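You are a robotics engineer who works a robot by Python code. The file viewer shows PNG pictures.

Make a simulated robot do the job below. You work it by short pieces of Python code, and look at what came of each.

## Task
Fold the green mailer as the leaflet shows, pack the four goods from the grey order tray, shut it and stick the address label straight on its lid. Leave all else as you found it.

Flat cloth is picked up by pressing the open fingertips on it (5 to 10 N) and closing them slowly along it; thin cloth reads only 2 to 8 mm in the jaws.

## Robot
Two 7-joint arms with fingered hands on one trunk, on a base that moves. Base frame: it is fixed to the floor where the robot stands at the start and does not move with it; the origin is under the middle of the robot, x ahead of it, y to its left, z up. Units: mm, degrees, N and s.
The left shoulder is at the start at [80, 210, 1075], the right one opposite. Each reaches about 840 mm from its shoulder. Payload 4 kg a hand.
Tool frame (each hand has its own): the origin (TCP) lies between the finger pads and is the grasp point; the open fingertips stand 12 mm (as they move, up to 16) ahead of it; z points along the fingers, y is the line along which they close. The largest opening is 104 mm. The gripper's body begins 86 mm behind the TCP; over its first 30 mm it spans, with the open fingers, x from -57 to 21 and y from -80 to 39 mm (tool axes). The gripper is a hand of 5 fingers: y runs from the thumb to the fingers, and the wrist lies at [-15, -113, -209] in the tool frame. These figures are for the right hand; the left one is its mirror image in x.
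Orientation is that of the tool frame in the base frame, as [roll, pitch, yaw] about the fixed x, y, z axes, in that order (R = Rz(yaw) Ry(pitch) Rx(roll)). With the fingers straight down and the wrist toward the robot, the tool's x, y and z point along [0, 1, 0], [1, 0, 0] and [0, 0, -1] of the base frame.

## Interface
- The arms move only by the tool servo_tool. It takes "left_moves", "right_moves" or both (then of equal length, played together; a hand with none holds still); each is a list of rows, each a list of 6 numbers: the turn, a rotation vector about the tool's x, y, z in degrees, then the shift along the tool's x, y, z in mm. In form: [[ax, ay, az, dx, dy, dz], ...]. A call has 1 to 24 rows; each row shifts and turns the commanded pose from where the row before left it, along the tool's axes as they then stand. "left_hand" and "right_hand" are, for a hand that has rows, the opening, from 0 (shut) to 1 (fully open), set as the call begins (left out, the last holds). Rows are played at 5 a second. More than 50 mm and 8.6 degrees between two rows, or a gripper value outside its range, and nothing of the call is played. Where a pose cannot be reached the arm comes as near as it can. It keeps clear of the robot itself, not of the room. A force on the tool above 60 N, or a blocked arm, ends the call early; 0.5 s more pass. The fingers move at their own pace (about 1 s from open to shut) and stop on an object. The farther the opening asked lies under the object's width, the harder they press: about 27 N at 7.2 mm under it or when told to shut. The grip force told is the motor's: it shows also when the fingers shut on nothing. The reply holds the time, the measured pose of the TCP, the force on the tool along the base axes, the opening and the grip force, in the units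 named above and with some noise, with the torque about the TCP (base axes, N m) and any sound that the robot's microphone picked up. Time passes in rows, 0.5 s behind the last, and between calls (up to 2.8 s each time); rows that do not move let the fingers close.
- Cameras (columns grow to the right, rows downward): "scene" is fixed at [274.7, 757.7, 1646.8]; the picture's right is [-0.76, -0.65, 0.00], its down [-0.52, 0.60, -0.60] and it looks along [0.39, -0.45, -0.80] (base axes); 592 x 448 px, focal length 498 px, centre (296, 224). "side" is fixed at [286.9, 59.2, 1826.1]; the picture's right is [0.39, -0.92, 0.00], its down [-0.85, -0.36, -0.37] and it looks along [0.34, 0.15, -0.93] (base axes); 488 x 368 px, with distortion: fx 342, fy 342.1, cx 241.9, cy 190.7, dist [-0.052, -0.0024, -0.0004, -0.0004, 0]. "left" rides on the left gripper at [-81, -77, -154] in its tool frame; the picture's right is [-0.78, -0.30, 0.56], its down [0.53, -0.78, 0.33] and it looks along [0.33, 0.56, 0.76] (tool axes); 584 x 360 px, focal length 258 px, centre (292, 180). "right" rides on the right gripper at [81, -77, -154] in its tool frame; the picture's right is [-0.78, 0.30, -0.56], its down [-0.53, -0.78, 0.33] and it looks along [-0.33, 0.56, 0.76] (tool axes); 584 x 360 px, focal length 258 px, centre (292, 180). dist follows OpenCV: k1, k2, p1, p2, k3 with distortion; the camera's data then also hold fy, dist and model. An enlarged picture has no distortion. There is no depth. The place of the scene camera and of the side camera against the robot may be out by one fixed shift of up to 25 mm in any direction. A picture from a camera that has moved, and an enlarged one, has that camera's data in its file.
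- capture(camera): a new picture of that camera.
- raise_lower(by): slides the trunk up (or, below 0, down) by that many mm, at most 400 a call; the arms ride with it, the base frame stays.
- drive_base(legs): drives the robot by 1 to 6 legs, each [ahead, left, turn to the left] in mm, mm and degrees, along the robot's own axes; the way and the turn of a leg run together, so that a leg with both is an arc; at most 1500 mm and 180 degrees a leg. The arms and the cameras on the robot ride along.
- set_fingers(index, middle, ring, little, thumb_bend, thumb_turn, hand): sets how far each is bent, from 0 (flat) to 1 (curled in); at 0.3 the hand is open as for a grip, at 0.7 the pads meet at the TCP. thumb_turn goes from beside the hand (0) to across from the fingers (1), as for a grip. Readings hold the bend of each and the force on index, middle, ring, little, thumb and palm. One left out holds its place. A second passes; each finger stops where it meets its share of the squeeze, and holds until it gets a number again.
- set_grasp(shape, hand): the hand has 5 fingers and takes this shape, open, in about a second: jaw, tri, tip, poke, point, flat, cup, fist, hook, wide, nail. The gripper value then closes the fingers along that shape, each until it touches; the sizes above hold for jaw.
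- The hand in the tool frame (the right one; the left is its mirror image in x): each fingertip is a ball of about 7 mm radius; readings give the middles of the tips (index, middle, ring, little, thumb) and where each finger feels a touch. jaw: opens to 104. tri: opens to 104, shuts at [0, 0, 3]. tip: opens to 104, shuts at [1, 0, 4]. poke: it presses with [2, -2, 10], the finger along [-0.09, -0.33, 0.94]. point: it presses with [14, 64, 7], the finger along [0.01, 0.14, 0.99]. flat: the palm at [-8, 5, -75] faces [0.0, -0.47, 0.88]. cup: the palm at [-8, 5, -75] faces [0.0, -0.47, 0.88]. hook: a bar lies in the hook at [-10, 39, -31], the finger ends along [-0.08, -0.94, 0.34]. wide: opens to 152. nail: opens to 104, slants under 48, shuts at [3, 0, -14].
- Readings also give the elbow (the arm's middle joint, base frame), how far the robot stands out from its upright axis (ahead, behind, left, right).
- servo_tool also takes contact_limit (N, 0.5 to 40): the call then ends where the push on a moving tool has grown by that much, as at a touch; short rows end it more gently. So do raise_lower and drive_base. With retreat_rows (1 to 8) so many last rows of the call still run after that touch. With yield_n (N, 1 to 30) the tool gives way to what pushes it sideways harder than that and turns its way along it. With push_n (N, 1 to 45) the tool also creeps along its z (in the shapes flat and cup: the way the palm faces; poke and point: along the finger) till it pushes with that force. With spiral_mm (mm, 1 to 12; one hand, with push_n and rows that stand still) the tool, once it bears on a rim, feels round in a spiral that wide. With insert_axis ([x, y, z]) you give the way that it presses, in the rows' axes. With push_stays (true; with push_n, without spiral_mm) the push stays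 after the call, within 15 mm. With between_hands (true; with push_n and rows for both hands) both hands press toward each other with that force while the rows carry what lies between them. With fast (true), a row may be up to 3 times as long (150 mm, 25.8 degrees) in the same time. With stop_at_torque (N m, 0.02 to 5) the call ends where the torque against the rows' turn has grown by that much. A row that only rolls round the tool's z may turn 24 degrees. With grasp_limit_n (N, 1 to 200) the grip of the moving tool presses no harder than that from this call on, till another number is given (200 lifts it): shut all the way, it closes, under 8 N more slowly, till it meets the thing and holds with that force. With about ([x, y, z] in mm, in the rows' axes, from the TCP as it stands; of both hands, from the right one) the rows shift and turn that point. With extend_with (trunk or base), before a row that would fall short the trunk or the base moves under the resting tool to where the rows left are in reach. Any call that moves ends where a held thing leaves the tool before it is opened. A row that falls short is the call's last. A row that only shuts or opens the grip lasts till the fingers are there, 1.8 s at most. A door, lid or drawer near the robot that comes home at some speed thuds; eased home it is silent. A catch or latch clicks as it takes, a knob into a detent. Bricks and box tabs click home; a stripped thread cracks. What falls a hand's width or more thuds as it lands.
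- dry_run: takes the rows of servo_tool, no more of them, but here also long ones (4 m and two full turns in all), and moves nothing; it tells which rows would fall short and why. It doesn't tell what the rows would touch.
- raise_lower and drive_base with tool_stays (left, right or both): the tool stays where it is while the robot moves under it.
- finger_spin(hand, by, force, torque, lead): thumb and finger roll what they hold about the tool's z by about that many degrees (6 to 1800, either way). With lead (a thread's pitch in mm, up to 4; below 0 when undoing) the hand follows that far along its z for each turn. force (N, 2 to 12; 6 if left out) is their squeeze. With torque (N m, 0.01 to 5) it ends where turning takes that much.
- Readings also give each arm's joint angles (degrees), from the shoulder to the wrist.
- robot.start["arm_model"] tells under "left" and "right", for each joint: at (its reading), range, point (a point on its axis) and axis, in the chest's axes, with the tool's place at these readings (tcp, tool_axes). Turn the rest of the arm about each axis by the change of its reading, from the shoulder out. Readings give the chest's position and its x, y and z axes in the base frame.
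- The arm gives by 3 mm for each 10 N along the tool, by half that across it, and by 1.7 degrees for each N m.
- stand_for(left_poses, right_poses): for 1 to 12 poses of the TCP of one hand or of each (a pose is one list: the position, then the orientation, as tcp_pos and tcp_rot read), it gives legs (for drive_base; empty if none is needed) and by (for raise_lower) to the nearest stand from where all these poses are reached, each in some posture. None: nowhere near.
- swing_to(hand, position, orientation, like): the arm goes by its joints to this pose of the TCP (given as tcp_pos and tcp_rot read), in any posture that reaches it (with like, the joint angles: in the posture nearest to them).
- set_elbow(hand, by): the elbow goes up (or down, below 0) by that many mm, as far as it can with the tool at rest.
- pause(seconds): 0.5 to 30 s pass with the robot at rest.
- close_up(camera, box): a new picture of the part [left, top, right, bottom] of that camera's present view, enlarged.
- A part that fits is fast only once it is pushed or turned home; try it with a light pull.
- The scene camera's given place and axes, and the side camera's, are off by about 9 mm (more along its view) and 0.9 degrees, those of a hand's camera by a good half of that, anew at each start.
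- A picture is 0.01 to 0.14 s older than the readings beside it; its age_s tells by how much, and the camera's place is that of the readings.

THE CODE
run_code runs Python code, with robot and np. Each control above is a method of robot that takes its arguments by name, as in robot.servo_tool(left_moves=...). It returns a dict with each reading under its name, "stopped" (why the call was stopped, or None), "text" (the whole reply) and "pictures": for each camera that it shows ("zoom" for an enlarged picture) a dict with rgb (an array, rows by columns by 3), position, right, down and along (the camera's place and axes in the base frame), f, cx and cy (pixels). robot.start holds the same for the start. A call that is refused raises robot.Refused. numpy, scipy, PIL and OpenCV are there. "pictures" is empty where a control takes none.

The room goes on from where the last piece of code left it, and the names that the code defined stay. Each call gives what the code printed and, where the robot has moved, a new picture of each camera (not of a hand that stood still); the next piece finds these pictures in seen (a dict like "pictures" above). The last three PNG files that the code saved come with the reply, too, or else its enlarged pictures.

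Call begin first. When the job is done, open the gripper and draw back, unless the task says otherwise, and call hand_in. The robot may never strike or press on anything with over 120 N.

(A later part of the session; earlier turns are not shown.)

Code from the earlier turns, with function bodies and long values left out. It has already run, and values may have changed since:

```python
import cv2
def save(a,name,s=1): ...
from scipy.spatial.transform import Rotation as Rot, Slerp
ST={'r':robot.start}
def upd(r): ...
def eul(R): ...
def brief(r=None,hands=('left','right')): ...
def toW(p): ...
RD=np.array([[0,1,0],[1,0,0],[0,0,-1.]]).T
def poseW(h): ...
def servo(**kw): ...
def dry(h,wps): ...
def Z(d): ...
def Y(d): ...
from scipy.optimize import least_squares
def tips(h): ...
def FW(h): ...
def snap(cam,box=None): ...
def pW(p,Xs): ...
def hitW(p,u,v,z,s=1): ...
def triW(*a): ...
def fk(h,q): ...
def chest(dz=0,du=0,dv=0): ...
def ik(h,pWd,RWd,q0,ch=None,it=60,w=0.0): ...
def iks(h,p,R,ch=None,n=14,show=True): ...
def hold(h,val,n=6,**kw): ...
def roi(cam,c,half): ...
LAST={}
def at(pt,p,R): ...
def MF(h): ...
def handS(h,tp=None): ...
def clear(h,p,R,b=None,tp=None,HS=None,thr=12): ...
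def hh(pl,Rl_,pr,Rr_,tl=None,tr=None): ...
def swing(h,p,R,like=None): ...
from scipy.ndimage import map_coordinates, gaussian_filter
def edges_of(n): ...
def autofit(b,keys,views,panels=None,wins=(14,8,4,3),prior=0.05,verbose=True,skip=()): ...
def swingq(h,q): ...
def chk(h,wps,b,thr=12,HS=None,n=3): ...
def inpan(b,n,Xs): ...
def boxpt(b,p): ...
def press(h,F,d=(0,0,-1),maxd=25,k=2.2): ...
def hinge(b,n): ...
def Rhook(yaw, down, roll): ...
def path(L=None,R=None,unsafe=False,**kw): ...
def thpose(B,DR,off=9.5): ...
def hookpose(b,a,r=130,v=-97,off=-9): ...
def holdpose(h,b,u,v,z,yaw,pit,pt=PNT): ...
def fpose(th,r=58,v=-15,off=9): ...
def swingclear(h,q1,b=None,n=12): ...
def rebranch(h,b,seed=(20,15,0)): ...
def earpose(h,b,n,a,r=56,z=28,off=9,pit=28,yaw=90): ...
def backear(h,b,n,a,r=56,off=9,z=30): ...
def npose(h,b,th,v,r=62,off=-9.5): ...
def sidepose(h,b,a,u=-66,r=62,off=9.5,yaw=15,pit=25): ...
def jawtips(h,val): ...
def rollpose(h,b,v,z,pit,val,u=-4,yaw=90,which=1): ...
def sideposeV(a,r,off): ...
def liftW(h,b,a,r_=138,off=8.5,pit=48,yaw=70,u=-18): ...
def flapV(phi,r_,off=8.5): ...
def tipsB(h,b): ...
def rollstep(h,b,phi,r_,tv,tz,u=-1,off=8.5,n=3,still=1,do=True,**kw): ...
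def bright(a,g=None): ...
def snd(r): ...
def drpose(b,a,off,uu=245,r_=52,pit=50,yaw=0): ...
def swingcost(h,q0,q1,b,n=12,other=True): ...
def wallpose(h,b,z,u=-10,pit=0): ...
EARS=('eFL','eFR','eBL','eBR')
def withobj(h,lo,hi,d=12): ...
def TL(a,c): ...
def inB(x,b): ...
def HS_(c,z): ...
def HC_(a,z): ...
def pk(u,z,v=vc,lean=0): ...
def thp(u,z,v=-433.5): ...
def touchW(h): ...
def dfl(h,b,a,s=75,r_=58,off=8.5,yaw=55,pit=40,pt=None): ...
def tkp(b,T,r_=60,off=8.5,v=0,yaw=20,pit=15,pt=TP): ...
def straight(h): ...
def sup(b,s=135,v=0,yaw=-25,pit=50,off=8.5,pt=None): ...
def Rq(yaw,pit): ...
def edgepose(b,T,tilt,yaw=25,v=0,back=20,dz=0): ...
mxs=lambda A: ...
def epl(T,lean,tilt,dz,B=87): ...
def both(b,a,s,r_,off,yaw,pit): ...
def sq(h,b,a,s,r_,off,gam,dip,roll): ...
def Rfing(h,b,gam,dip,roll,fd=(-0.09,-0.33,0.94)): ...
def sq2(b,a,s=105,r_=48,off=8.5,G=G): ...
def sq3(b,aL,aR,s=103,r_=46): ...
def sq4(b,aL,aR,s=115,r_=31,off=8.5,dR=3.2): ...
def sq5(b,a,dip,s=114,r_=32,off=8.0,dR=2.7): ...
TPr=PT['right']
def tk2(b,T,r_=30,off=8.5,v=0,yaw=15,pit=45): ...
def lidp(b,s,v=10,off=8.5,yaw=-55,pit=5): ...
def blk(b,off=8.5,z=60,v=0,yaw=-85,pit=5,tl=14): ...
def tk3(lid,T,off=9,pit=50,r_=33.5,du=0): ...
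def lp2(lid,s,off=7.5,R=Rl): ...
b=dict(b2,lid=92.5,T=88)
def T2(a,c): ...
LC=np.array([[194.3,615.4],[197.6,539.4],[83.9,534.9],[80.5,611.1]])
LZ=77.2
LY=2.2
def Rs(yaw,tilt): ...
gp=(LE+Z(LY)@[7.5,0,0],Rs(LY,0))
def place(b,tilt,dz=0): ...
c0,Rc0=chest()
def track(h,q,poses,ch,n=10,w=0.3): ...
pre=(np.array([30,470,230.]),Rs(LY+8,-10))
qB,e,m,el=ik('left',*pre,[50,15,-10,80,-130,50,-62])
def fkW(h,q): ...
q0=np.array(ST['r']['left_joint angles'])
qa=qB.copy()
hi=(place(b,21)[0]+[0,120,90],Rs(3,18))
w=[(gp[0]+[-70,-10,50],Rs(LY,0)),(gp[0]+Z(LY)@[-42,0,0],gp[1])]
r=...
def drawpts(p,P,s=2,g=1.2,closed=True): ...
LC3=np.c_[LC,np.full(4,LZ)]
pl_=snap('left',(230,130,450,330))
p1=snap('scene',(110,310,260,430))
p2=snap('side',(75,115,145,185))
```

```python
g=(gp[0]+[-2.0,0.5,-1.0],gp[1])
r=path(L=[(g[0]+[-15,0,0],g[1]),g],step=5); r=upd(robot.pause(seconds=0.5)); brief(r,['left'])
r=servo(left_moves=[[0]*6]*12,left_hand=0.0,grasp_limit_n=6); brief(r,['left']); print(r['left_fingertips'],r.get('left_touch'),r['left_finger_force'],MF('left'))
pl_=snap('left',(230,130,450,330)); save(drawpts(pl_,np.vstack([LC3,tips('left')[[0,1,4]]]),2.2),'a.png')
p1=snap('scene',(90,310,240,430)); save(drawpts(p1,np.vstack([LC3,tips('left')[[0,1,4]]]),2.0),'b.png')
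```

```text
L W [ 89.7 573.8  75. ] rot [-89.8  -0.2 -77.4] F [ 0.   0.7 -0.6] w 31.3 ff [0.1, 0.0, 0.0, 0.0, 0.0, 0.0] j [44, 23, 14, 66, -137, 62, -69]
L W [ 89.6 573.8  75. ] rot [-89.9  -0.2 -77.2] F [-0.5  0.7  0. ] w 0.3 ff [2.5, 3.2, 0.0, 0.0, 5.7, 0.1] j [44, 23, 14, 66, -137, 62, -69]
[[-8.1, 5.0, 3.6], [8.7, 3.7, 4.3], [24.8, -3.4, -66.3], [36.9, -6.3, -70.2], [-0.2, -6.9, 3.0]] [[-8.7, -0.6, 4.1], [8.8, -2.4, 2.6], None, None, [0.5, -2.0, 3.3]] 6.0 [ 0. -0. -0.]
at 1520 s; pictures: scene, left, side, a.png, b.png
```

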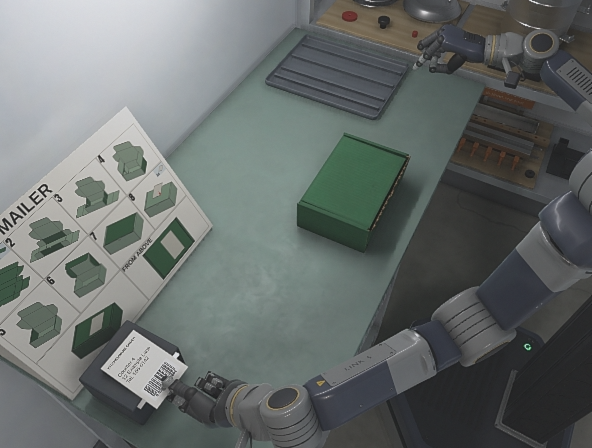

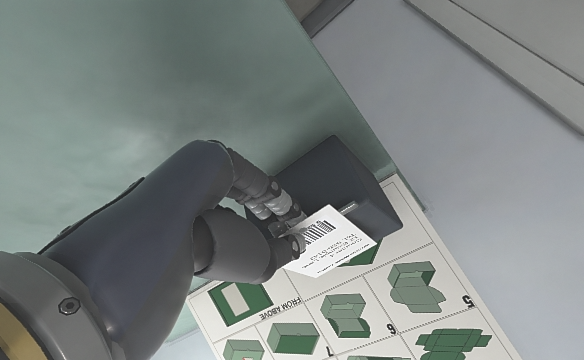

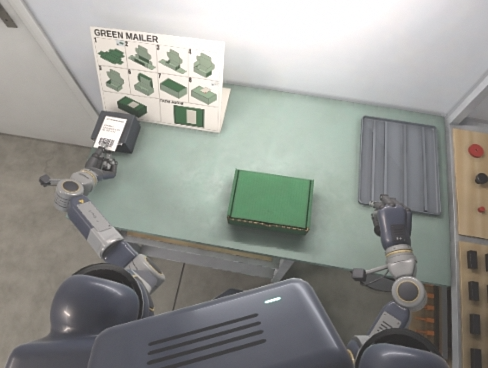

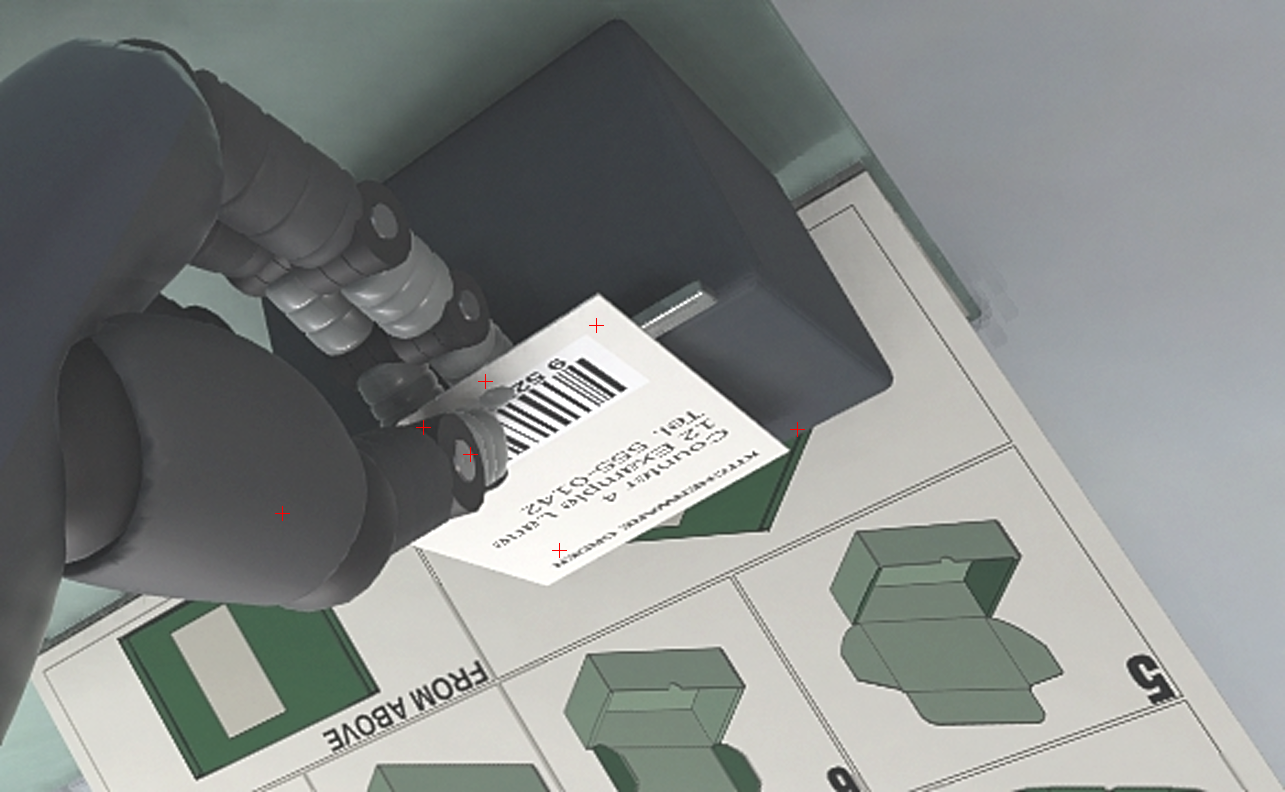

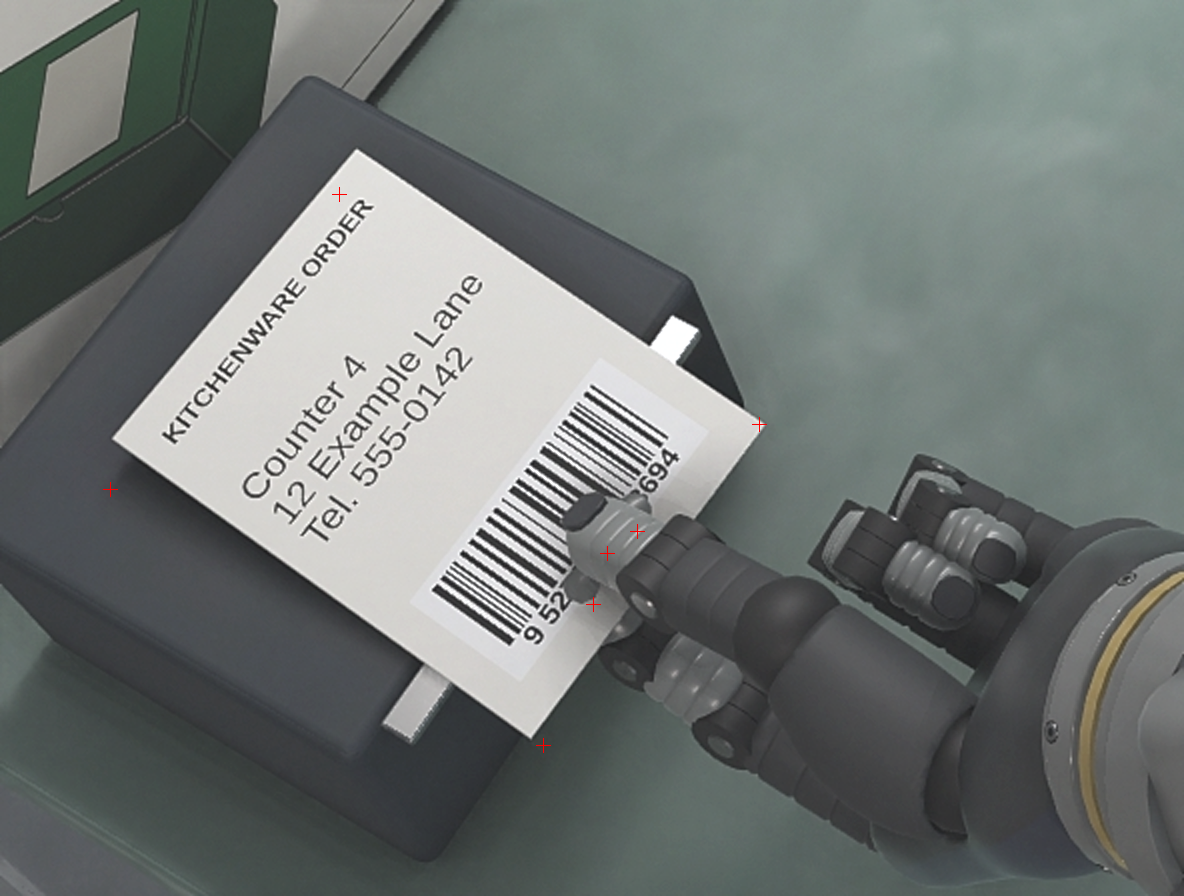

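```python
p,R=poseW('left')
r=path(L=[(p+[-3,0,15],R),(p+[-15,0,45],R)],step=5); brief(r,['left'])
r=path(L=[(np.array([20,500,170.]),Rs(LY+5,0))],step=12); r=upd(robot.pause(seconds=0.5)); brief(r,['left']); print(r['left_fingertips'],r['left_finger forces'])
p,R=poseW('left'); cL=p+R@[0,0,50]
p1=roi('scene',cL,np.array([75,55,20])); p2=roi('side',cL,np.array([75,55,20])); pl_=snap('left',(230,130,450,330))
save(p1['rgb'],'a.png',2); save(p2['rgb'],'b.png',2); save(pl_['rgb'],'c.png',2)
```

```text
L W [ 74.7 572.9 120.5] rot [-89.9  -0.2 -77.3] F [ 0.5 -0.1 -0.2] w 0.3 ff [2.6, 3.1, 0.0, 0.0, 5.6, 0.1] j [46, 22, 14, 76, -139, 69, -63]
L W [ 19.4 500.8 170.6] rot [-89.9   0.2 -72.1] F [0.8 0.6 0.1] w 0.3 ff [2.1, 3.3, 0.1, 0.0, 5.5, 0.0] j [42, 6, 12, 105, -143, 72, -46]
[[-8.1, 4.2, 3.5], [8.7, 3.7, 4.3], [24.8, -3.4, -66.3], [36.9, -6.3, -70.2], [1.3, -7.7, 2.8]] [2.1, 3.3, 0.1, 0.0, 5.5, 0.0]
at 1526 s; pictures: scene, left, side, a.png, b.png, c.png
```

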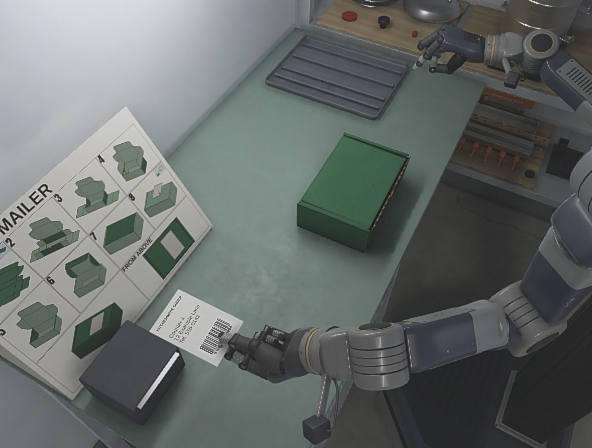

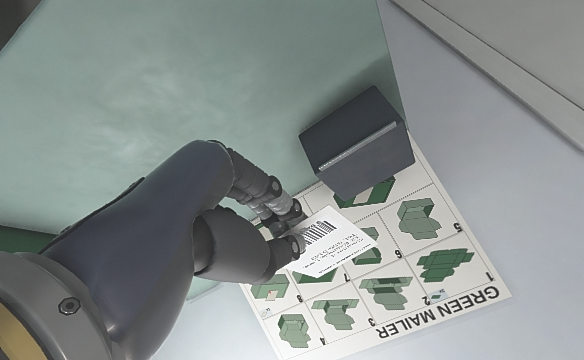

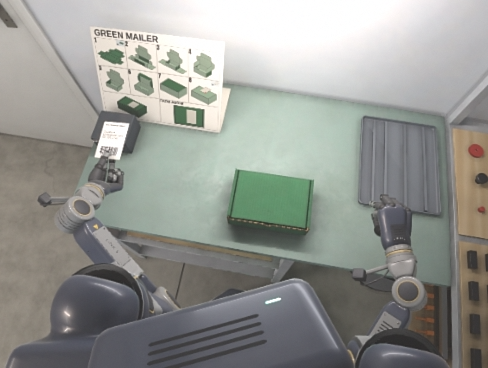

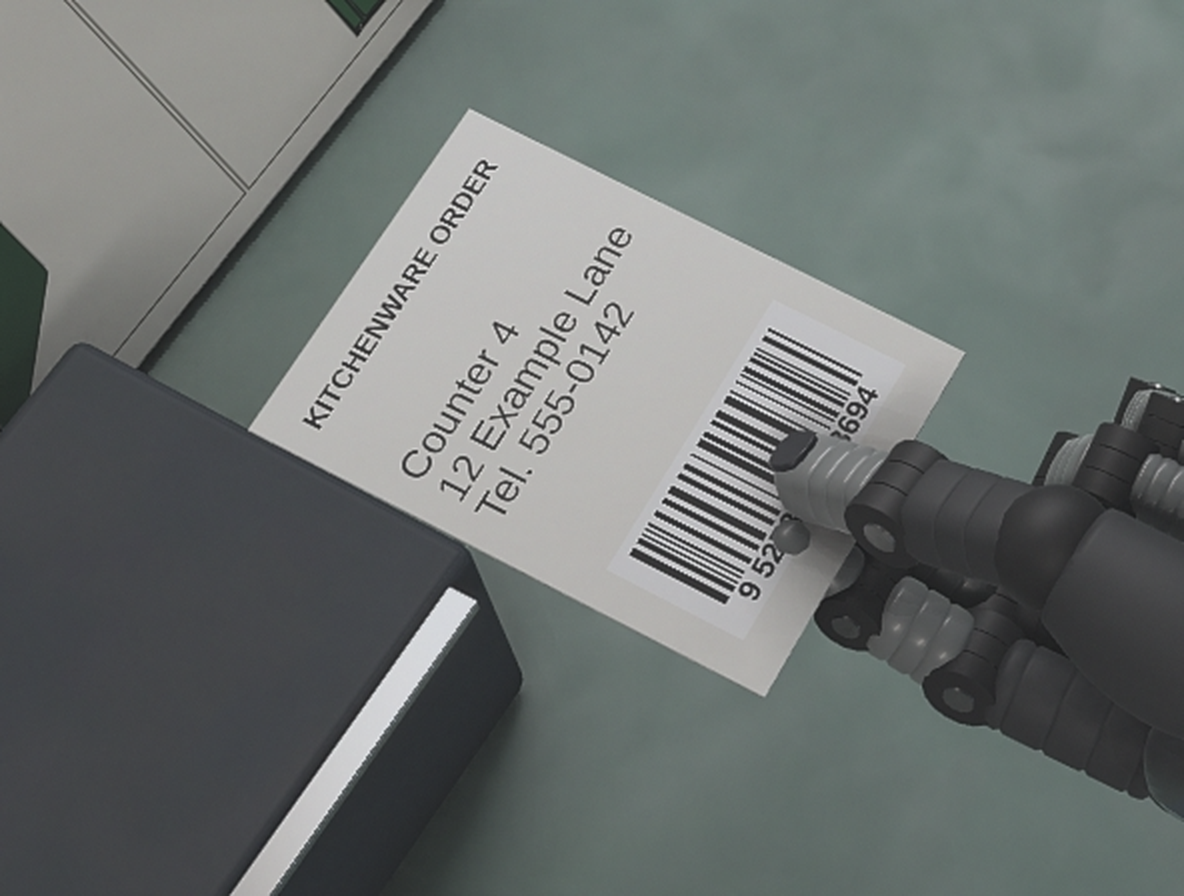

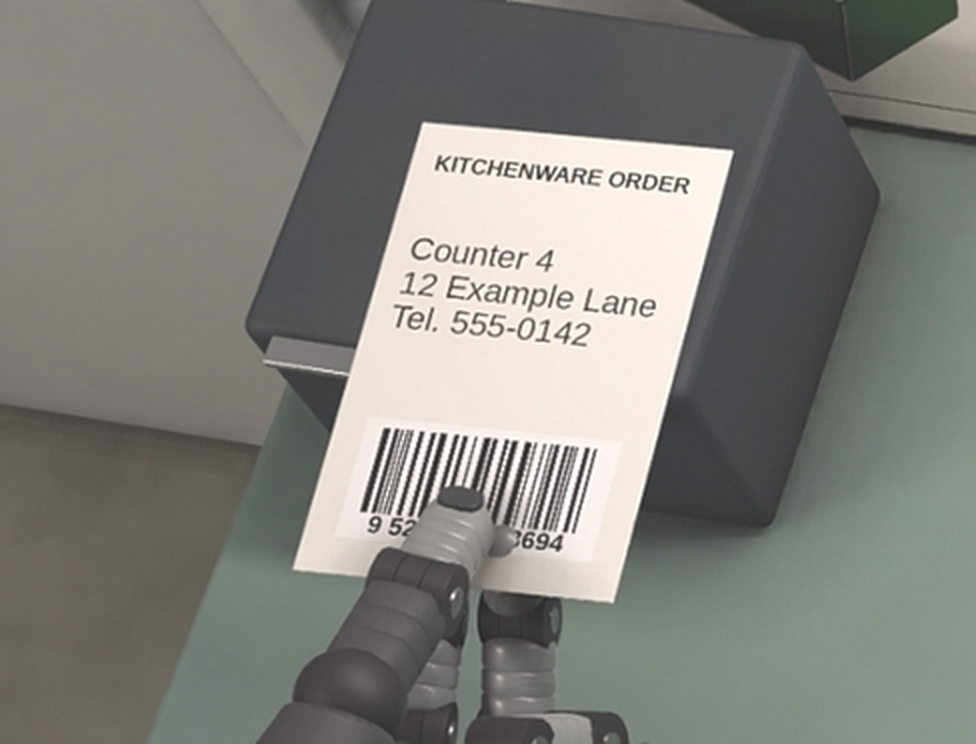

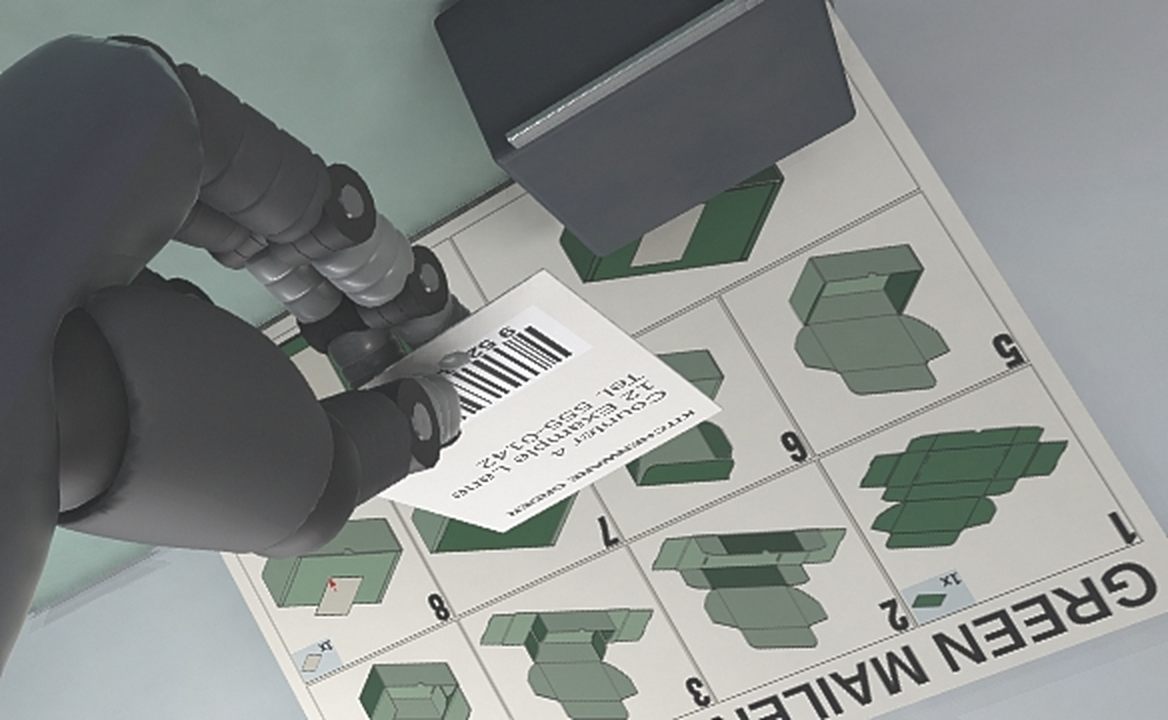

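```python
Cs=np.array([triW((p1,*a,2),(p2,*c,2))[0] for a,c in [((247,430),(423,122)),((470,109),(734,150)),((966,353),(614,603)),((766,697),(293,570))]]); print(Cs)
LAB=np.array([[57,38,0],[57,-38,0],[-57,-38,0],[-57,38,0.]])
def rigid(Cs):
    c=Cs.mean(0); U,S_,Vt=np.linalg.svd((Cs-c).T@LAB); Rm=U@np.diag([1,1,np.linalg.det(U@Vt)])@Vt; return c,Rm,np.abs(LAB@Rm.T+c-Cs).max()
cW,RW_,e=rigid(Cs); print(cW,eul(RW_),e)
p,R=poseW('left'); cT=R.T@(cW-p); RT=R.T@RW_; print(cT,RT)
def place(b,tilt,dz=0,du=0,dv=0,dyaw=0):
    Rl=Z(b['yaw']+dyaw)@Y(tilt); F_=boxpt(b,(56.7+du,-20.3+dv,77.0+dz)); c=F_-Rl@[57,0,0]; R=Rl@RT.T; return (c-R@cT,R)
HSlab=handS('left')
for t in (10,12,14,16,18,20): print(t,place(b,t)[0].round(),clear('left',*place(b,t),b,HS=HSlab,thr=25))
q0=np.array(ST['r']['left_joint angles'])
for dz in (0,130):
    ch=(c0+[0,0,dz],Rc0); print(dz,[ (q.round(),round(m)) for q,m,el,k in iks('left',*place(b,16),ch=ch,n=16,show=False)[:4]])
```

```text
[[124.3 544.7 181.2]
 [129.6 468.6 184.9]
 [ 16.1 460.3 176.3]
 [ 10.4 536.1 173. ]]
[ 70.1 502.4 178.9] [-2.7 -4.2  4.3] 0.27884434638918343
[ 4.6 -8.2 50.5] [[ 0.  -1.  -0.1]
 [-0.1  0.1 -1. ]
 [ 1.   0.1 -0.1]]
10 [-20.   7.  91.] {'F': (-9.8, 'mid2'), 'lid': (-9.6, 'mid2'), 'T': (-9.6, 'mid2')}
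12 [-20.   7.  95.] {'F': (-9.8, 'mid2'), 'lid': (-5.2, 'mid2'), 'T': (-5.2, 'mid2')}
14 [-19.   7.  99.] {'F': (-5.8, 'mid2'), 'lid': (-0.7, 'mid2'), 'T': (-0.7, 'mid2')}
16 [-18.   7. 103.] {'F': (-1.1, 'mid2'), 'lid': (3.7, 'mid2'), 'T': (3.7, 'mid2')}
18 [-17.   7. 106.] {'F': (3.7, 'mid2'), 'lid': (8.1, 'mid2'), 'T': (8.2, 'mid2')}
20 [-16.   7. 110.] {'F': (8.4, 'mid2'), 'lid': (12.5, 'mid2'), 'T': (12.5, 'mid2')}
0 [(array([  -7.,   78., -119.,   96., -135.,   83.,  122.]), 28), (array([  68.,  -30., -103.,   96.,  -52.,  -76., -146.]), 26), (array([ 66., -44., -89.,  96., 119.,  65.,  26.]), 22), (array([ -54.,   12.,   -2.,   96.,  -30.,  -93., -127.]), 22)]
130 [(array([ -15.,   11.,  -50.,   76.,  -24.,  -75., -107.]), 40), (array([  3.,  26., -88.,  76.,  -7., -79., -92.]), 36), (array([  66.,  -32.,  -85.,   76.,  -59.,  -51., -137.]), 34), (array([ -11.,   61., -125.,   76., -147.,   71.,  124.]), 17)]
at 1526 s; pictures: none, as the robot has not moved
```

```python
r=upd(robot.raise_lower(by=130)); brief(r); c1,Rc1=chest(); print(c1)
q0=np.array(r['left_joint angles'])
pl20=place(b,20); hi=(pl20[0]+[20,110,130],Rs(3,8))
qh,e,m,el=ik('left',*hi,[-25,11,-35,95,-24,-80,-125],w=0.3); print(qh.round(),e,m,el)
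print(track('left',qh,[hi,(pl20[0]+[0,0,50],pl20[1]),pl20],(c1,Rc1)))
best=[]
for t in (0.35,0.5,0.65):
  for j5 in(-110,-85,-60):
    for j6 in (15,-15):
      for j4 in (85,100):
        qm=q0+(qh-q0)*t; qm[4]=j5; qm[5]=j6; qm[3]=j4; qm[6]=(q0[4]+q0[6])*(1-t)+(qh[4]+qh[6])*t-j5
        a=swingcost('left',q0,qm,b,n=16); c=swingcost('left',qm,qh,b,n=16); best.append((max(a[1],c[1]),min(a[0],c[0]),max(a[2],c[2]),qm.round(),fkW('left',qm)[0].round()))
for x in sorted(best,key=lambda x:x[0])[:5]: print(x)
```

```text
L W [ 19.7 499.7 299.9] rot [-90.    0.2 -72.2] F [ 1.   0.2 -0.2] w 0.3 ff [2.0, 3.4, 0.0, 0.1, 5.3, 0.0] j [40, 6, 14, 105, -144, 73, -46]
R W [  21.2 -228.9  329.4] rot [135.1   0.2 115.6] F [-0.8 -0.3 -0.3] w 0.0 ff [0.0, 0.0, 0.0, 0.0, 0.0, 0.0] j [-11, -18, 37, 118, 74, -43, -61]
[-434.7   22.9  591. ]
[ -35.   -9.   -4.  111.  -31.  -68. -136.] 0.001695501816448779 35.535835990531865 [-412.5  272.6  298.3]
(array([ -13.,   13.,  -51.,   78.,  -18.,  -79., -111.]), 30, np.float64(0.0), array([-297.,  235.,  297.]))
(np.float64(30.441173977620284), np.float64(87.40360566823142), np.float64(0.0), array([  2.,  -2.,   5., 100., -85.,  15., -93.]), array([131., 252., 427.]))
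(np.float64(33.2963651160103), np.float64(87.40360566823142), np.float64(0.0), array([  2.,  -2.,   5., 100., -85., -15., -93.]), array([110., 372., 416.]))
(np.float64(35.976947269260314), np.float64(87.40360566823142), np.float64(0.0), array([   2.,   -2.,    5.,  100., -110.,  -15.,  -68.]), array([104., 367., 441.]))
(np.float64(36.94995375771172), np.float64(87.40360566823142), np.float64(0.0), array([   2.,   -2.,    5.,  100.,  -60.,   15., -118.]), array([123., 260., 451.]))
(np.float64(39.04336314599783), np.float64(87.40360566823142), np.float64(0.0), array([   2.,   -2.,    5.,  100., -110.,   15.,  -68.]), array([138., 256., 401.]))
at 1528 s; pictures: scene, right, left, side
```

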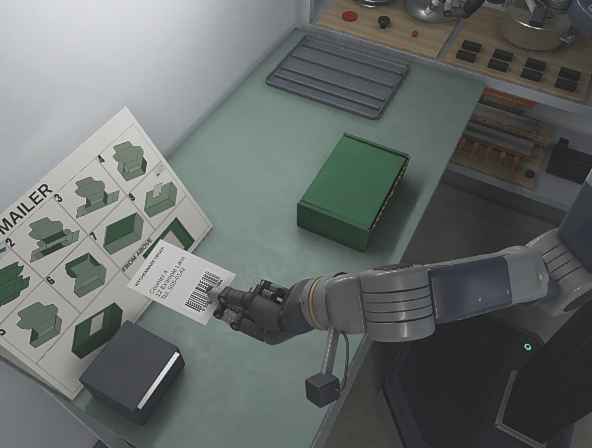

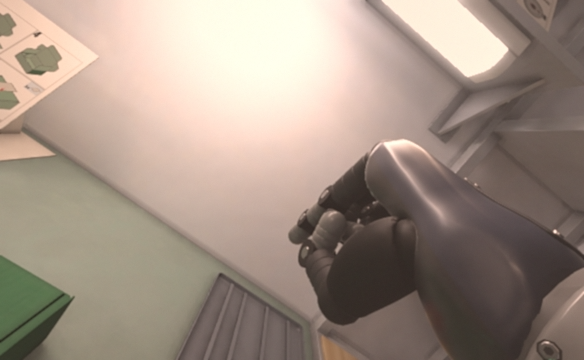

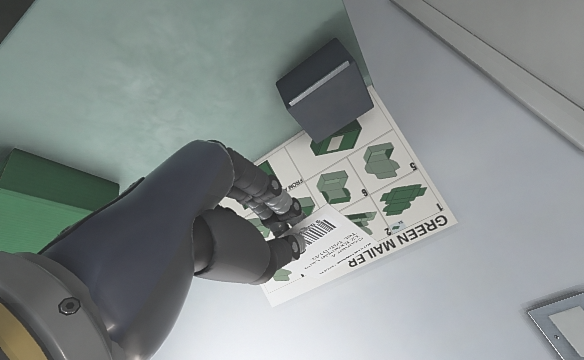

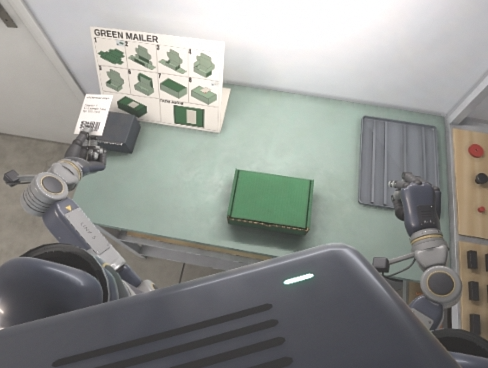

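```python
qm=np.array([2,-2,5,106,-85,15,-93.])
LT=LAB@RT.T+cT
pts=[]
for x,y in((q0,qm),(qm,qh)):
    print(swingcost('left',x,y,b,n=16))
    for t in np.linspace(0,1,12):
        p,R=fkW('left',x+(y-x)*t); pts.append(LT@R.T+p)
pts=np.vstack(pts); print(pts.min(0),pts.max(0),pts[pts[:,0].argmax()])
if pts[:,0].max()<235:
    swing('left',*fkW('left',qm),qm); swing('left',*hi,qh); print(ST['r']['left_finger forces'],ST['r']['left_fingertips'])
```

```text
(99, np.float64(34.2391667371535), np.float64(0.0))
(np.float64(87.40360566823142), np.float64(27.926615777887815), np.float64(0.0))
[ -2.2  77.2 234.9] [198.7 543.  572.4] [198.7 361.8 483.2]
L W [114.3 246.2 478.9] rot [-38.3   2.1 -87.2] F [ 0.4  0.2 -0.6] w 0.3 ff [2.0, 3.1, 0.1, 0.0, 5.1, 0.0] j [14, -2, -7, 106, -86, 16, -92]
elbow [-387.6  225.4  290.7]
Traceback (most recent call last):
  File "code253", line 10, in <module>
    swing('left',*fkW('left',qm),qm); swing('left',*hi,qh); print(ST['r']['left_finger forces'],ST['r']['left_fingertips'])
                                      ~~~~~^^^^^^^^^^^^^^^
  File "code35", line 5, in swing
    r=upd(robot.swing_to(**kw)); brief(r,[h]); print('elbow',toW(r[h+'_elbow'])); return r
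          ~~~~~~~~~~~~~~^^^^^^
Refused: it found no way there; nothing moved
at 1530 s; pictures: scene, left, side
```

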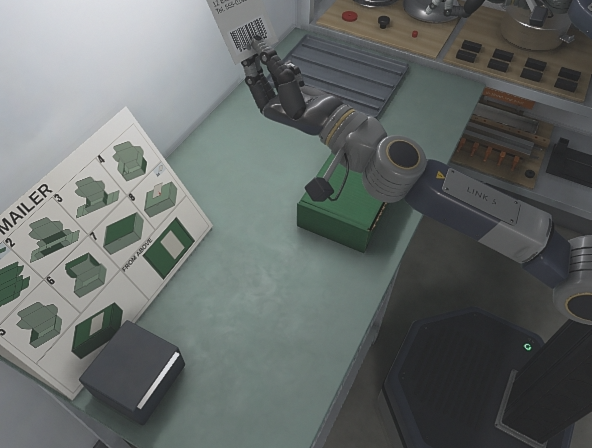

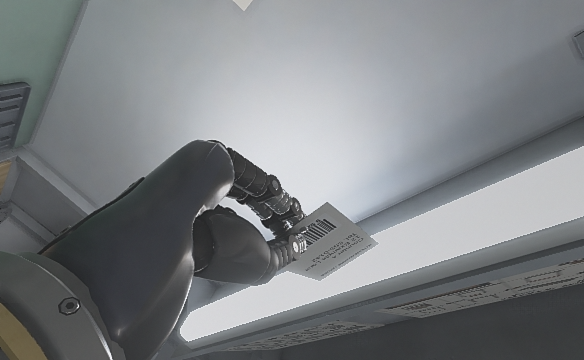

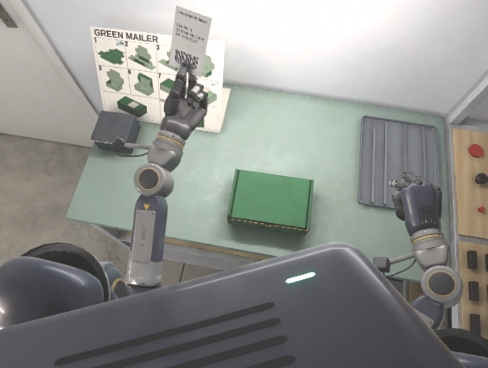

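```python
q0=np.array(ST['r']['left_joint angles'])
print(dry('left',[hi])[:300])
qn=np.array([5,-3,-15,104,-40,-28,-128.]); pn=fkW('left',qn); print(pn[0],swingcost('left',q0,qn,b))
try:
    swing('left',*pn,qn)
except Exception as e: print(e)
print(dry('left',[hi,(pl20[0]+[0,0,50],pl20[1]),pl20])[:300])
```

```text
every row is in reach
left fingertips at the last pose, as now bent (base frame): [[593.0, 218.0, 1016.0], [598.0, 201.0, 1018.0], [536.0, 169.0, 1034.0], [535.0, 156.0, 1037.0], [595.0, 209.0, 1029.0]]
[126.7 238.8 356.9] (99, np.float64(19.984471834532954), np.float64(0.0))
it found no way there; nothing moved
every row is in reach
left fingertips at the last pose, as now bent (base frame): [[593.0, 106.0, 886.0], [599.0, 89.0, 887.0], [545.0, 55.0, 920.0], [545.0, 42.0, 923.0], [599.0, 97.0, 898.0]]
at 1530 s; pictures: scene, side
```

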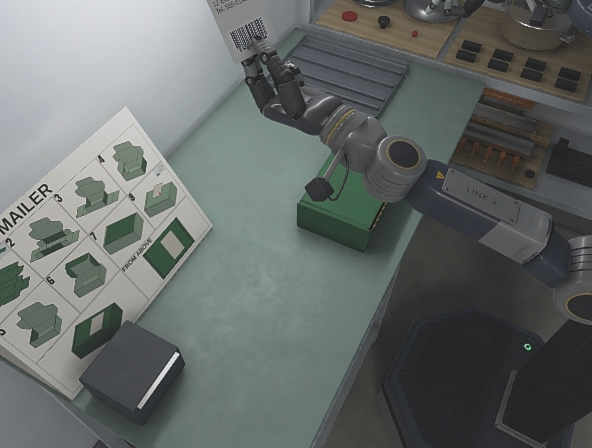

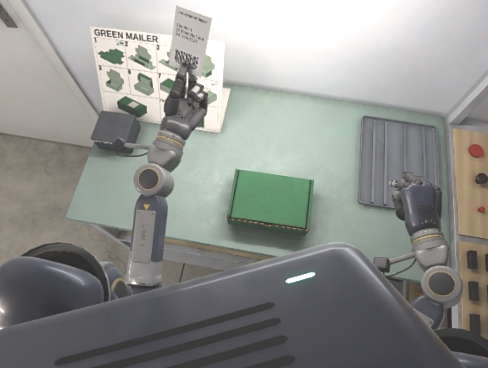

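```python
p,R=poseW('left'); print(FW('left'))
w=[(p+[-20,0,-60],R),hi]
print(dry('left',w+[(pl20[0]+[0,0,50],pl20[1]),pl20])[:200])
r=path(L=w[:1],step=15); brief(r,['left'])
print(dry('left',[hi,(pl20[0]+[0,0,50],pl20[1]),pl20])[:200])
r=path(L=w[1:],step=15,ast=4); brief(r,['left']); print(toW(r['left_elbow']))
print(dry('left',[(pl20[0]+[0,0,50],pl20[1]),pl20])[:200])
```

```text
[ 0.4  0.2 -0.6]
every row is in reach
left fingertips at the last pose, as now bent (base frame): [[593.0, 106.0, 886.0], [599.0, 89.0, 887.0], [545.0, 55.0, 920.0], [545.0, 42.0, 923.0], [599.0, 97.0, 898.0]]
L W [ 95.8 247.6 419.2] rot [-38.3   2.1 -87.2] F [ 0.3 -0.4  0.5] w 0.3 ff [2.1, 3.1, 0.0, 0.1, 5.2, 0.1] j [19, -9, -9, 100, -54, 23, -127]
every row is in reach
left fingertips at the last pose, as now bent (base frame): [[592.0, 104.0, 886.0], [598.0, 87.0, 887.0], [544.0, 53.0, 920.0], [544.0, 41.0, 923.0], [598.0, 96.0, 898.0]]
L W [  3.8 114.6 241.1] rot [-97.7  -0.3 -76.1] F [ 0.9 -0.3 -0.7] w 0.3 ff [1.8, 3.9, 0.0, 0.1, 5.7, 0.1] j [-47, -10, 6, 112, -31, -70, -133]
[-404.6  284.2  300.5]
every row is in reach
left fingertips at the last pose, as now bent (base frame): [[590.0, 107.0, 884.0], [596.0, 91.0, 885.0], [542.0, 56.0, 919.0], [543.0, 43.0, 921.0], [597.0, 99.0, 896.0]]
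at 1536 s; pictures: scene, left, side
```

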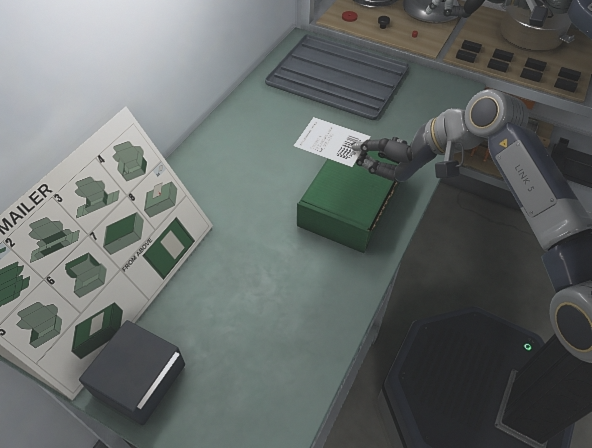

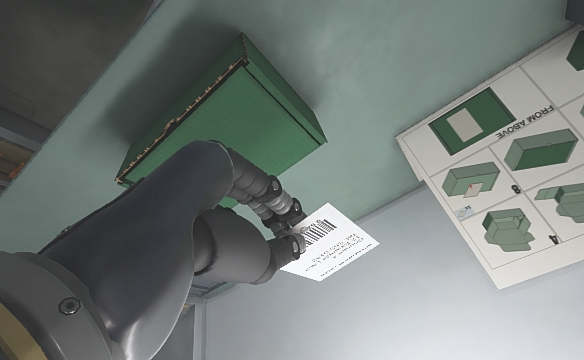

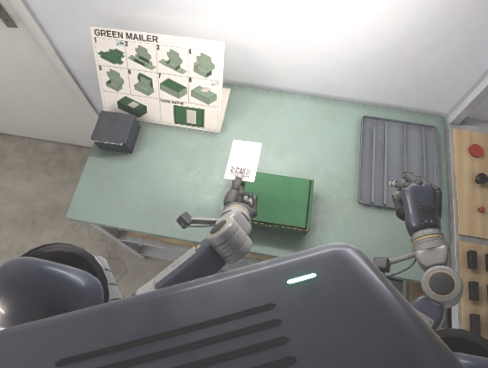

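```python
BOXV=dict(LAST)
b=autofit(b,['u','v','yaw'],[LAST['scene'],LAST['side']],skip=tuple(EARS)+('T','DL','DR','lid','IL','IR','base'),wins=(4,3))
h25=place(b,20,dz=25)
r=path(L=[(h25[0]+[0,20,35],h25[1]),h25],step=12,ast=4); r=upd(robot.pause(seconds=0.5)); brief(r,['left'])
cB=boxpt(b,(0,0,85)); p1=roi('scene',cB,np.array([90,125,15])); p2=roi('side',cB,np.array([90,125,15]))
def findlab(p,pred,s=1):
    im=p['rgb'].astype(np.float32); m=gaussian_filter(im.min(-1),0.7); q=pW(p,pred); L_=[]
    for i in range(4):
        a,c=q[i],q[(i+1)%4]; d=(c-a)/np.linalg.norm(c-a); n=np.array([d[1],-d[0]]); n*=np.sign(n@((a+c)/2-q.mean(0))); P=[]
        for t in np.linspace(0.06,0.94,40):
            ss=np.arange(-22,22,0.25); pts=a+(c-a)*t+ss[:,None]*n; v=map_coordinates(m,pts.T[::-1],order=1); g=-np.gradient(v)
            gg=map_coordinates(im[...,1]-im[...,0],(pts+3*n).T[::-1],order=1); g=g*(gg>12); j=g.argmax()
            if g[j]>2.5: P.append(pts[j])
        P=np.array(P); vx=cv2.fitLine(P.astype(np.float32),cv2.DIST_WELSCH,0.6,0.01,0.01).ravel(); L_.append((vx[2:].astype(float),vx[:2].astype(float),len(P)))
    C=[]
    for i in range(4):
        (a,d,_),(c,e,_)=L_[i-1],L_[i]; t=np.linalg.solve(np.c_[d,-e],c-a); C.append(a+d*t[0])
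    return np.array(C)
def measlab(pred):
    c1_=findlab(p1,pred); c2_=findlab(p2,pred)
    Cs=np.array([triW((p1,*a,1),(p2,*c,1))[0] for a,c in zip(c1_,c2_)]); cW,Rw,e=rigid(Cs); return Cs,cW,Rw,e
p,R=poseW('left'); Cs,cW,Rw,e=measlab(LT@R.T+p); print(Cs,eul(Rw),e); print(np.array([inB(x,b) for x in Cs]).round(1))
i1=drawpts(p1,Cs,1.6); i2=drawpts(p2,Cs,1.93); h=min(len(i1),len(i2)); save(np.hstack([i1[:h],i2[:h]]),'a.png')
```

```text
{'u': 29.2, 'v': 27.4, 'yaw': 2.9} n 193 med 0.41
L W [-17.    6.7 134.2] rot [-114.1    3.9  -74.5] F [-0.   0.4  0.6] w 0.3 ff [2.0, 3.5, 0.1, 0.0, 5.5, 0.0] j [-52, 10, -2, 82, -26, -80, -121]
[[ 81.7  49.6  98.9]
 [ 87.8 -26.4 104.3]
 [-18.3 -32.8 140. ]
 [-27.2  43.1 139.4]] [-2.7 19.5  3.9] 1.4012251111917138
[[ 53.5  19.5  98.9]
 [ 55.8 -56.6 104.3]
 [-50.5 -57.8 140. ]
 [-55.5  18.5 139.4]]
at 1540 s; pictures: scene, left, side, a.png
```

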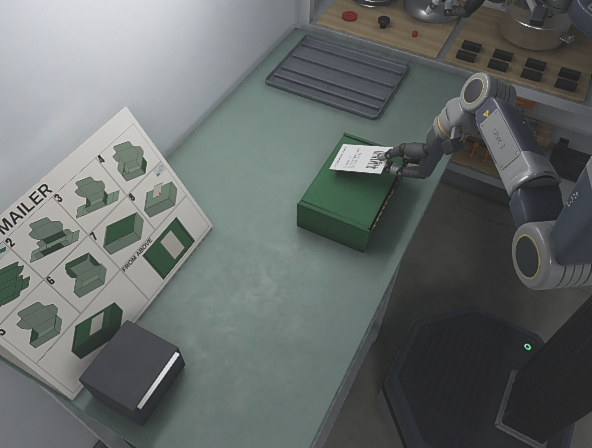

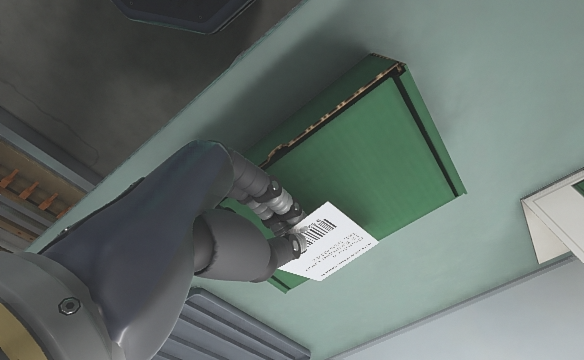

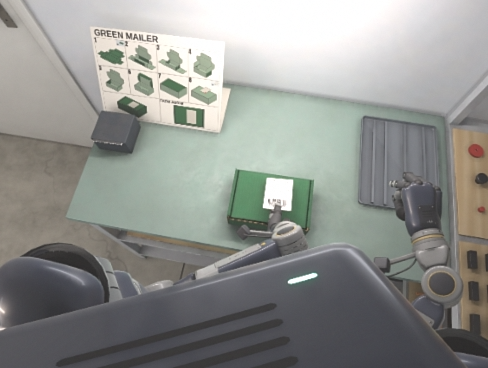

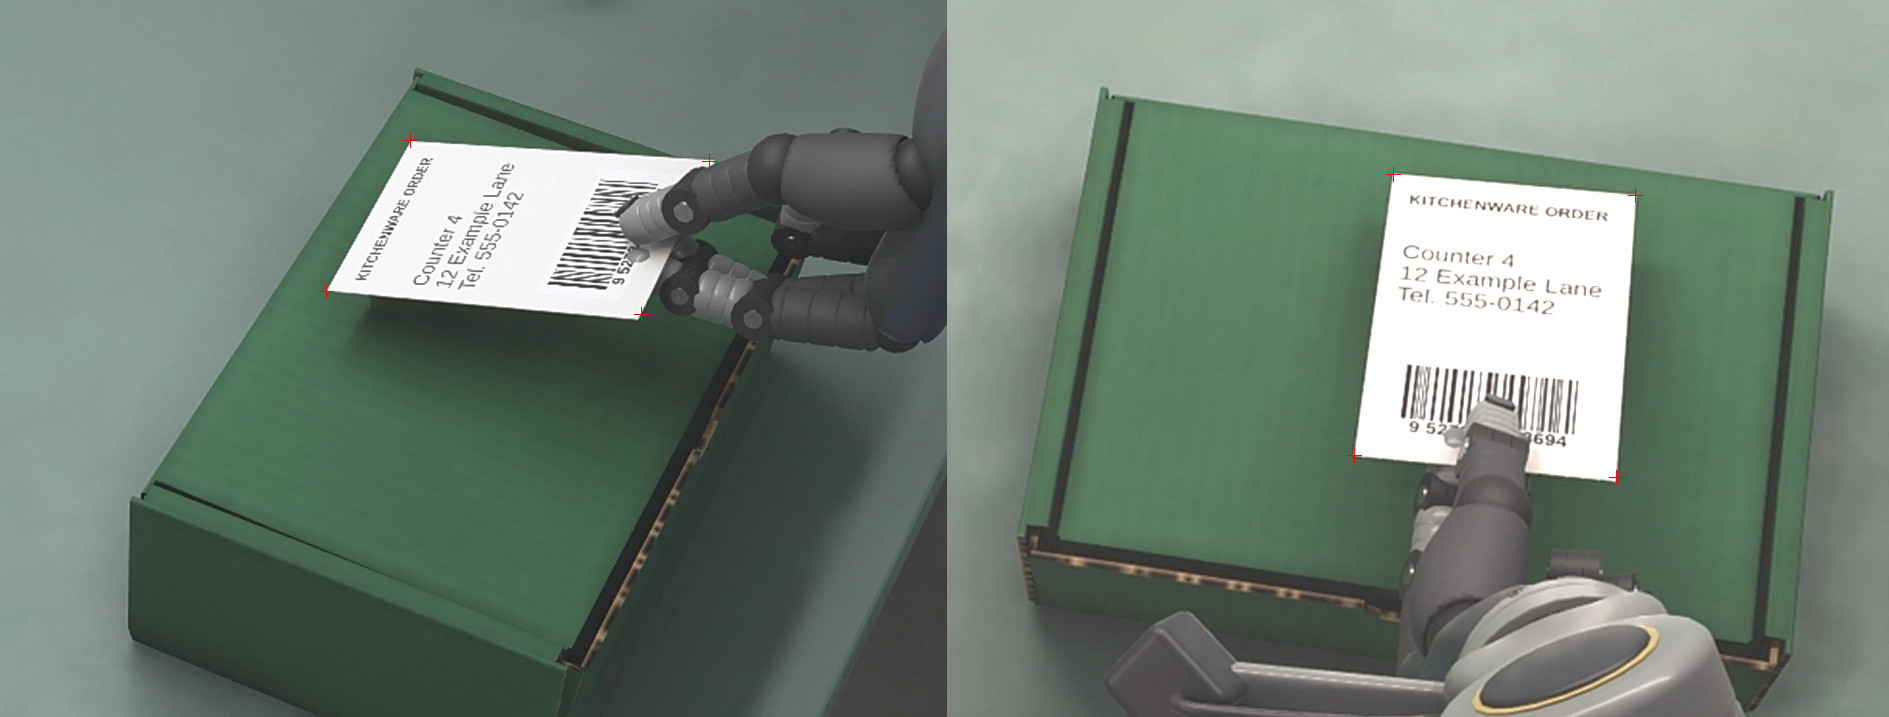

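```python
def px(pt,s,off=0): return (np.array([pt[0]-off,pt[1]],float)+0.5)/s-0.5
def fitlab(obs,c,Rw):
    def f(x):
        Rm=Rot.from_rotvec(x[3:]).as_matrix()@Rw; P=LAB@Rm.T+c+x[:3]
        return np.concatenate([pW(p,P[[i]])[0]-q for p,i,q in obs])
    s=least_squares(f,np.zeros(6),x_scale=[1,1,1,.01,.01,.01]); return c+s.x[:3],Rot.from_rotvec(s.x[3:]).as_matrix()@Rw,np.abs(s.fun).max()
obs=[(p1,0,px((327,291),1.6)),(p1,1,px((410,140),1.6)),(p1,3,px((638,320),1.6))]+[(p2,i,px(q,1.93,947)) for i,q in enumerate([(1394,174),(1636,195),(1617,482),(1354,457)])]
cW,Rw,e=fitlab(obs,cW,Rw); print(cW,eul(Rw),e); Cs=LAB@Rw.T+cW; print(np.array([inB(x,b) for x in Cs]).round(1))
for n,q,z in [('lidBL',(1134,102),78.8),('lidBR',(1795,197),78.8),('lidFL',(1061,539),74),('lidFR',(1752,640),74),('wallFL',(1030,543),77),('wallFR',(1777,661),77),('outFL',(1020,535),78),('outFR',(1791,650),78),('outBL',(1102,89),78),('outBR',(1832,192),78)]:
    print(n,inB(hitW(p2,*px(q,1.93,947),z,1),b).round(1))
print('lidBR',inB(triW((p1,*px((413,92),1.6),1),(p2,*px((1795,197),1.93,947),1))[0],b))
p,R=poseW('left'); cT2=R.T@(cW-p); RT2=R.T@Rw; print(cT2,cT,np.degrees(Rot.from_matrix(RT2@RT.T).as_rotvec()))
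```

```text
[ 30.7   8.1 119.8] [-4.3 18.7  3.5] 0.849168874421764
[[ 53.2  19.1  98.9]
 [ 55.9 -56.6 104.2]
 [-52.1 -57.8 140.8]
 [-54.8  17.9 135.4]]
lidBL [ 74.6 106.6  78.8]
lidBR [  74.7 -109.5   78.8]
lidFL [-74.8 104.8  74. ]
lidFR [ -73.1 -110.3   74. ]
wallFL [-78.5 113.9  77. ]
wallFR [ -79.4 -118.1   77. ]
outFL [-76.8 117.3  78. ]
outFR [ -75.6 -121.8   78. ]
outBL [ 78.  117.9  78. ]
outBR [  78.7 -121.2   78. ]
lidBR [  75.7 -109.8   76. ]
[ 3.5 -6.5 49.3] [ 4.6 -8.2 50.5] [ 1.2 -0.  -4.5]
at 1540 s; pictures: none, as the robot has not moved
```

```python
cT,RT=cT2,RT2; LT=LAB@RT.T+cT
PK=dict(du=-1.0,dv=-1.9,dyaw=0.2)
for t in(19,20,21): print(t,clear('left',*place(b,t,dz=1,**PK),b,thr=25))
w=[place(b,20.5,dz=20,**PK),place(b,20.5,dz=4,**PK)]
r=path(L=w,step=5,ast=2); r=upd(robot.pause(seconds=0.5)); brief(r,['left'])
def pin(z,u=51,v=-22,yaw=75): return at(TPr,boxpt(b,(u,v,z)),Z(b['yaw']+yaw)@Y(-19)@RD)
wR=[(np.array([70,-150,230.]),Rq(55,28)),pin(150),pin(112)]
print(hh(*poseW('left'),*pin(88)),dry('right',wR+[pin(85)])[:150])
p1=roi('scene',cB,np.array([90,125,15])); p2=roi('side',cB,np.array([90,125,15]))
p,R=poseW('left'); pred=LT@R.T+p; c1_=findlab(p1,pred); c2_=findlab(p2,pred)
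i1=drawpts(p1,pred,1.6); i2=drawpts(p2,pred,1.93); h=min(len(i1),len(i2)); save(np.hstack([i1[:h],i2[:h]]),'a.png')
print(np.array([inB(triW((p1,*a,1),(p2,*c,1))[0],b) for a,c in zip(c1_[:2],c2_[:2])]).round(1))
```

```text
19 {'F': (11.4, 'mid2'), 'lid': (15.3, 'mid2'), 'T': (15.3, 'mid2')}
20 {'F': (13.8, 'mid2'), 'lid': (17.4, 'mid2'), 'T': (17.4, 'mid2')}
21 {'F': (16.1, 'mid1'), 'lid': (19.6, 'mid2'), 'T': (19.6, 'mid2')}
L W [-14.3   6.  117. ] rot [-115.8    8.   -76.5] F [-0.3 -0.6  0.2] w 0.3 ff [1.9, 3.5, 0.0, 0.1, 5.5, 0.0] j [-52, 12, -2, 77, -26, -80, -123]
(np.float64(57.1), 'palm', 'cam') every row is in reach
right fingertips at the last pose, as now bent (base frame): [[687.0, 117.0, 866.0], [697.0, 96.0, 912.0], [714.0, 91.0, 919.0],
Traceback (most recent call last):
  File "code258", line 10, in <module>
    p,R=poseW('left'); pred=LT@R.T+p; c1_=findlab(p1,pred); c2_=findlab(p2,pred)
                                          ~~~~~~~^^^^^^^^^
  File "code256", line 14, in findlab
    P=np.array(P); vx=cv2.fitLine(P.astype(np.float32),cv2.DIST_WELSCH,0.6,0.01,0.01).ravel(); L_.append((vx[2:].astype(float),vx[:2].astype(float),len(P)))
                      ~~~~~~~~~~~^^^^^^^^^^^^^^^^^^^^^^^^^^^^^^^^^^^^^^^^^^^^^^^^^^^^
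cv2.error: OpenCV(4.12.0) /io/opencv/modules/imgproc/src/linefit.cpp:618: error: (-215:Assertion failed) npoints2 >= 0 || npoints3 >= 0 in function 'fitLine'
at 1542 s; pictures: scene, left, side, 1649_zoom.png, 1650_zoom.png
```

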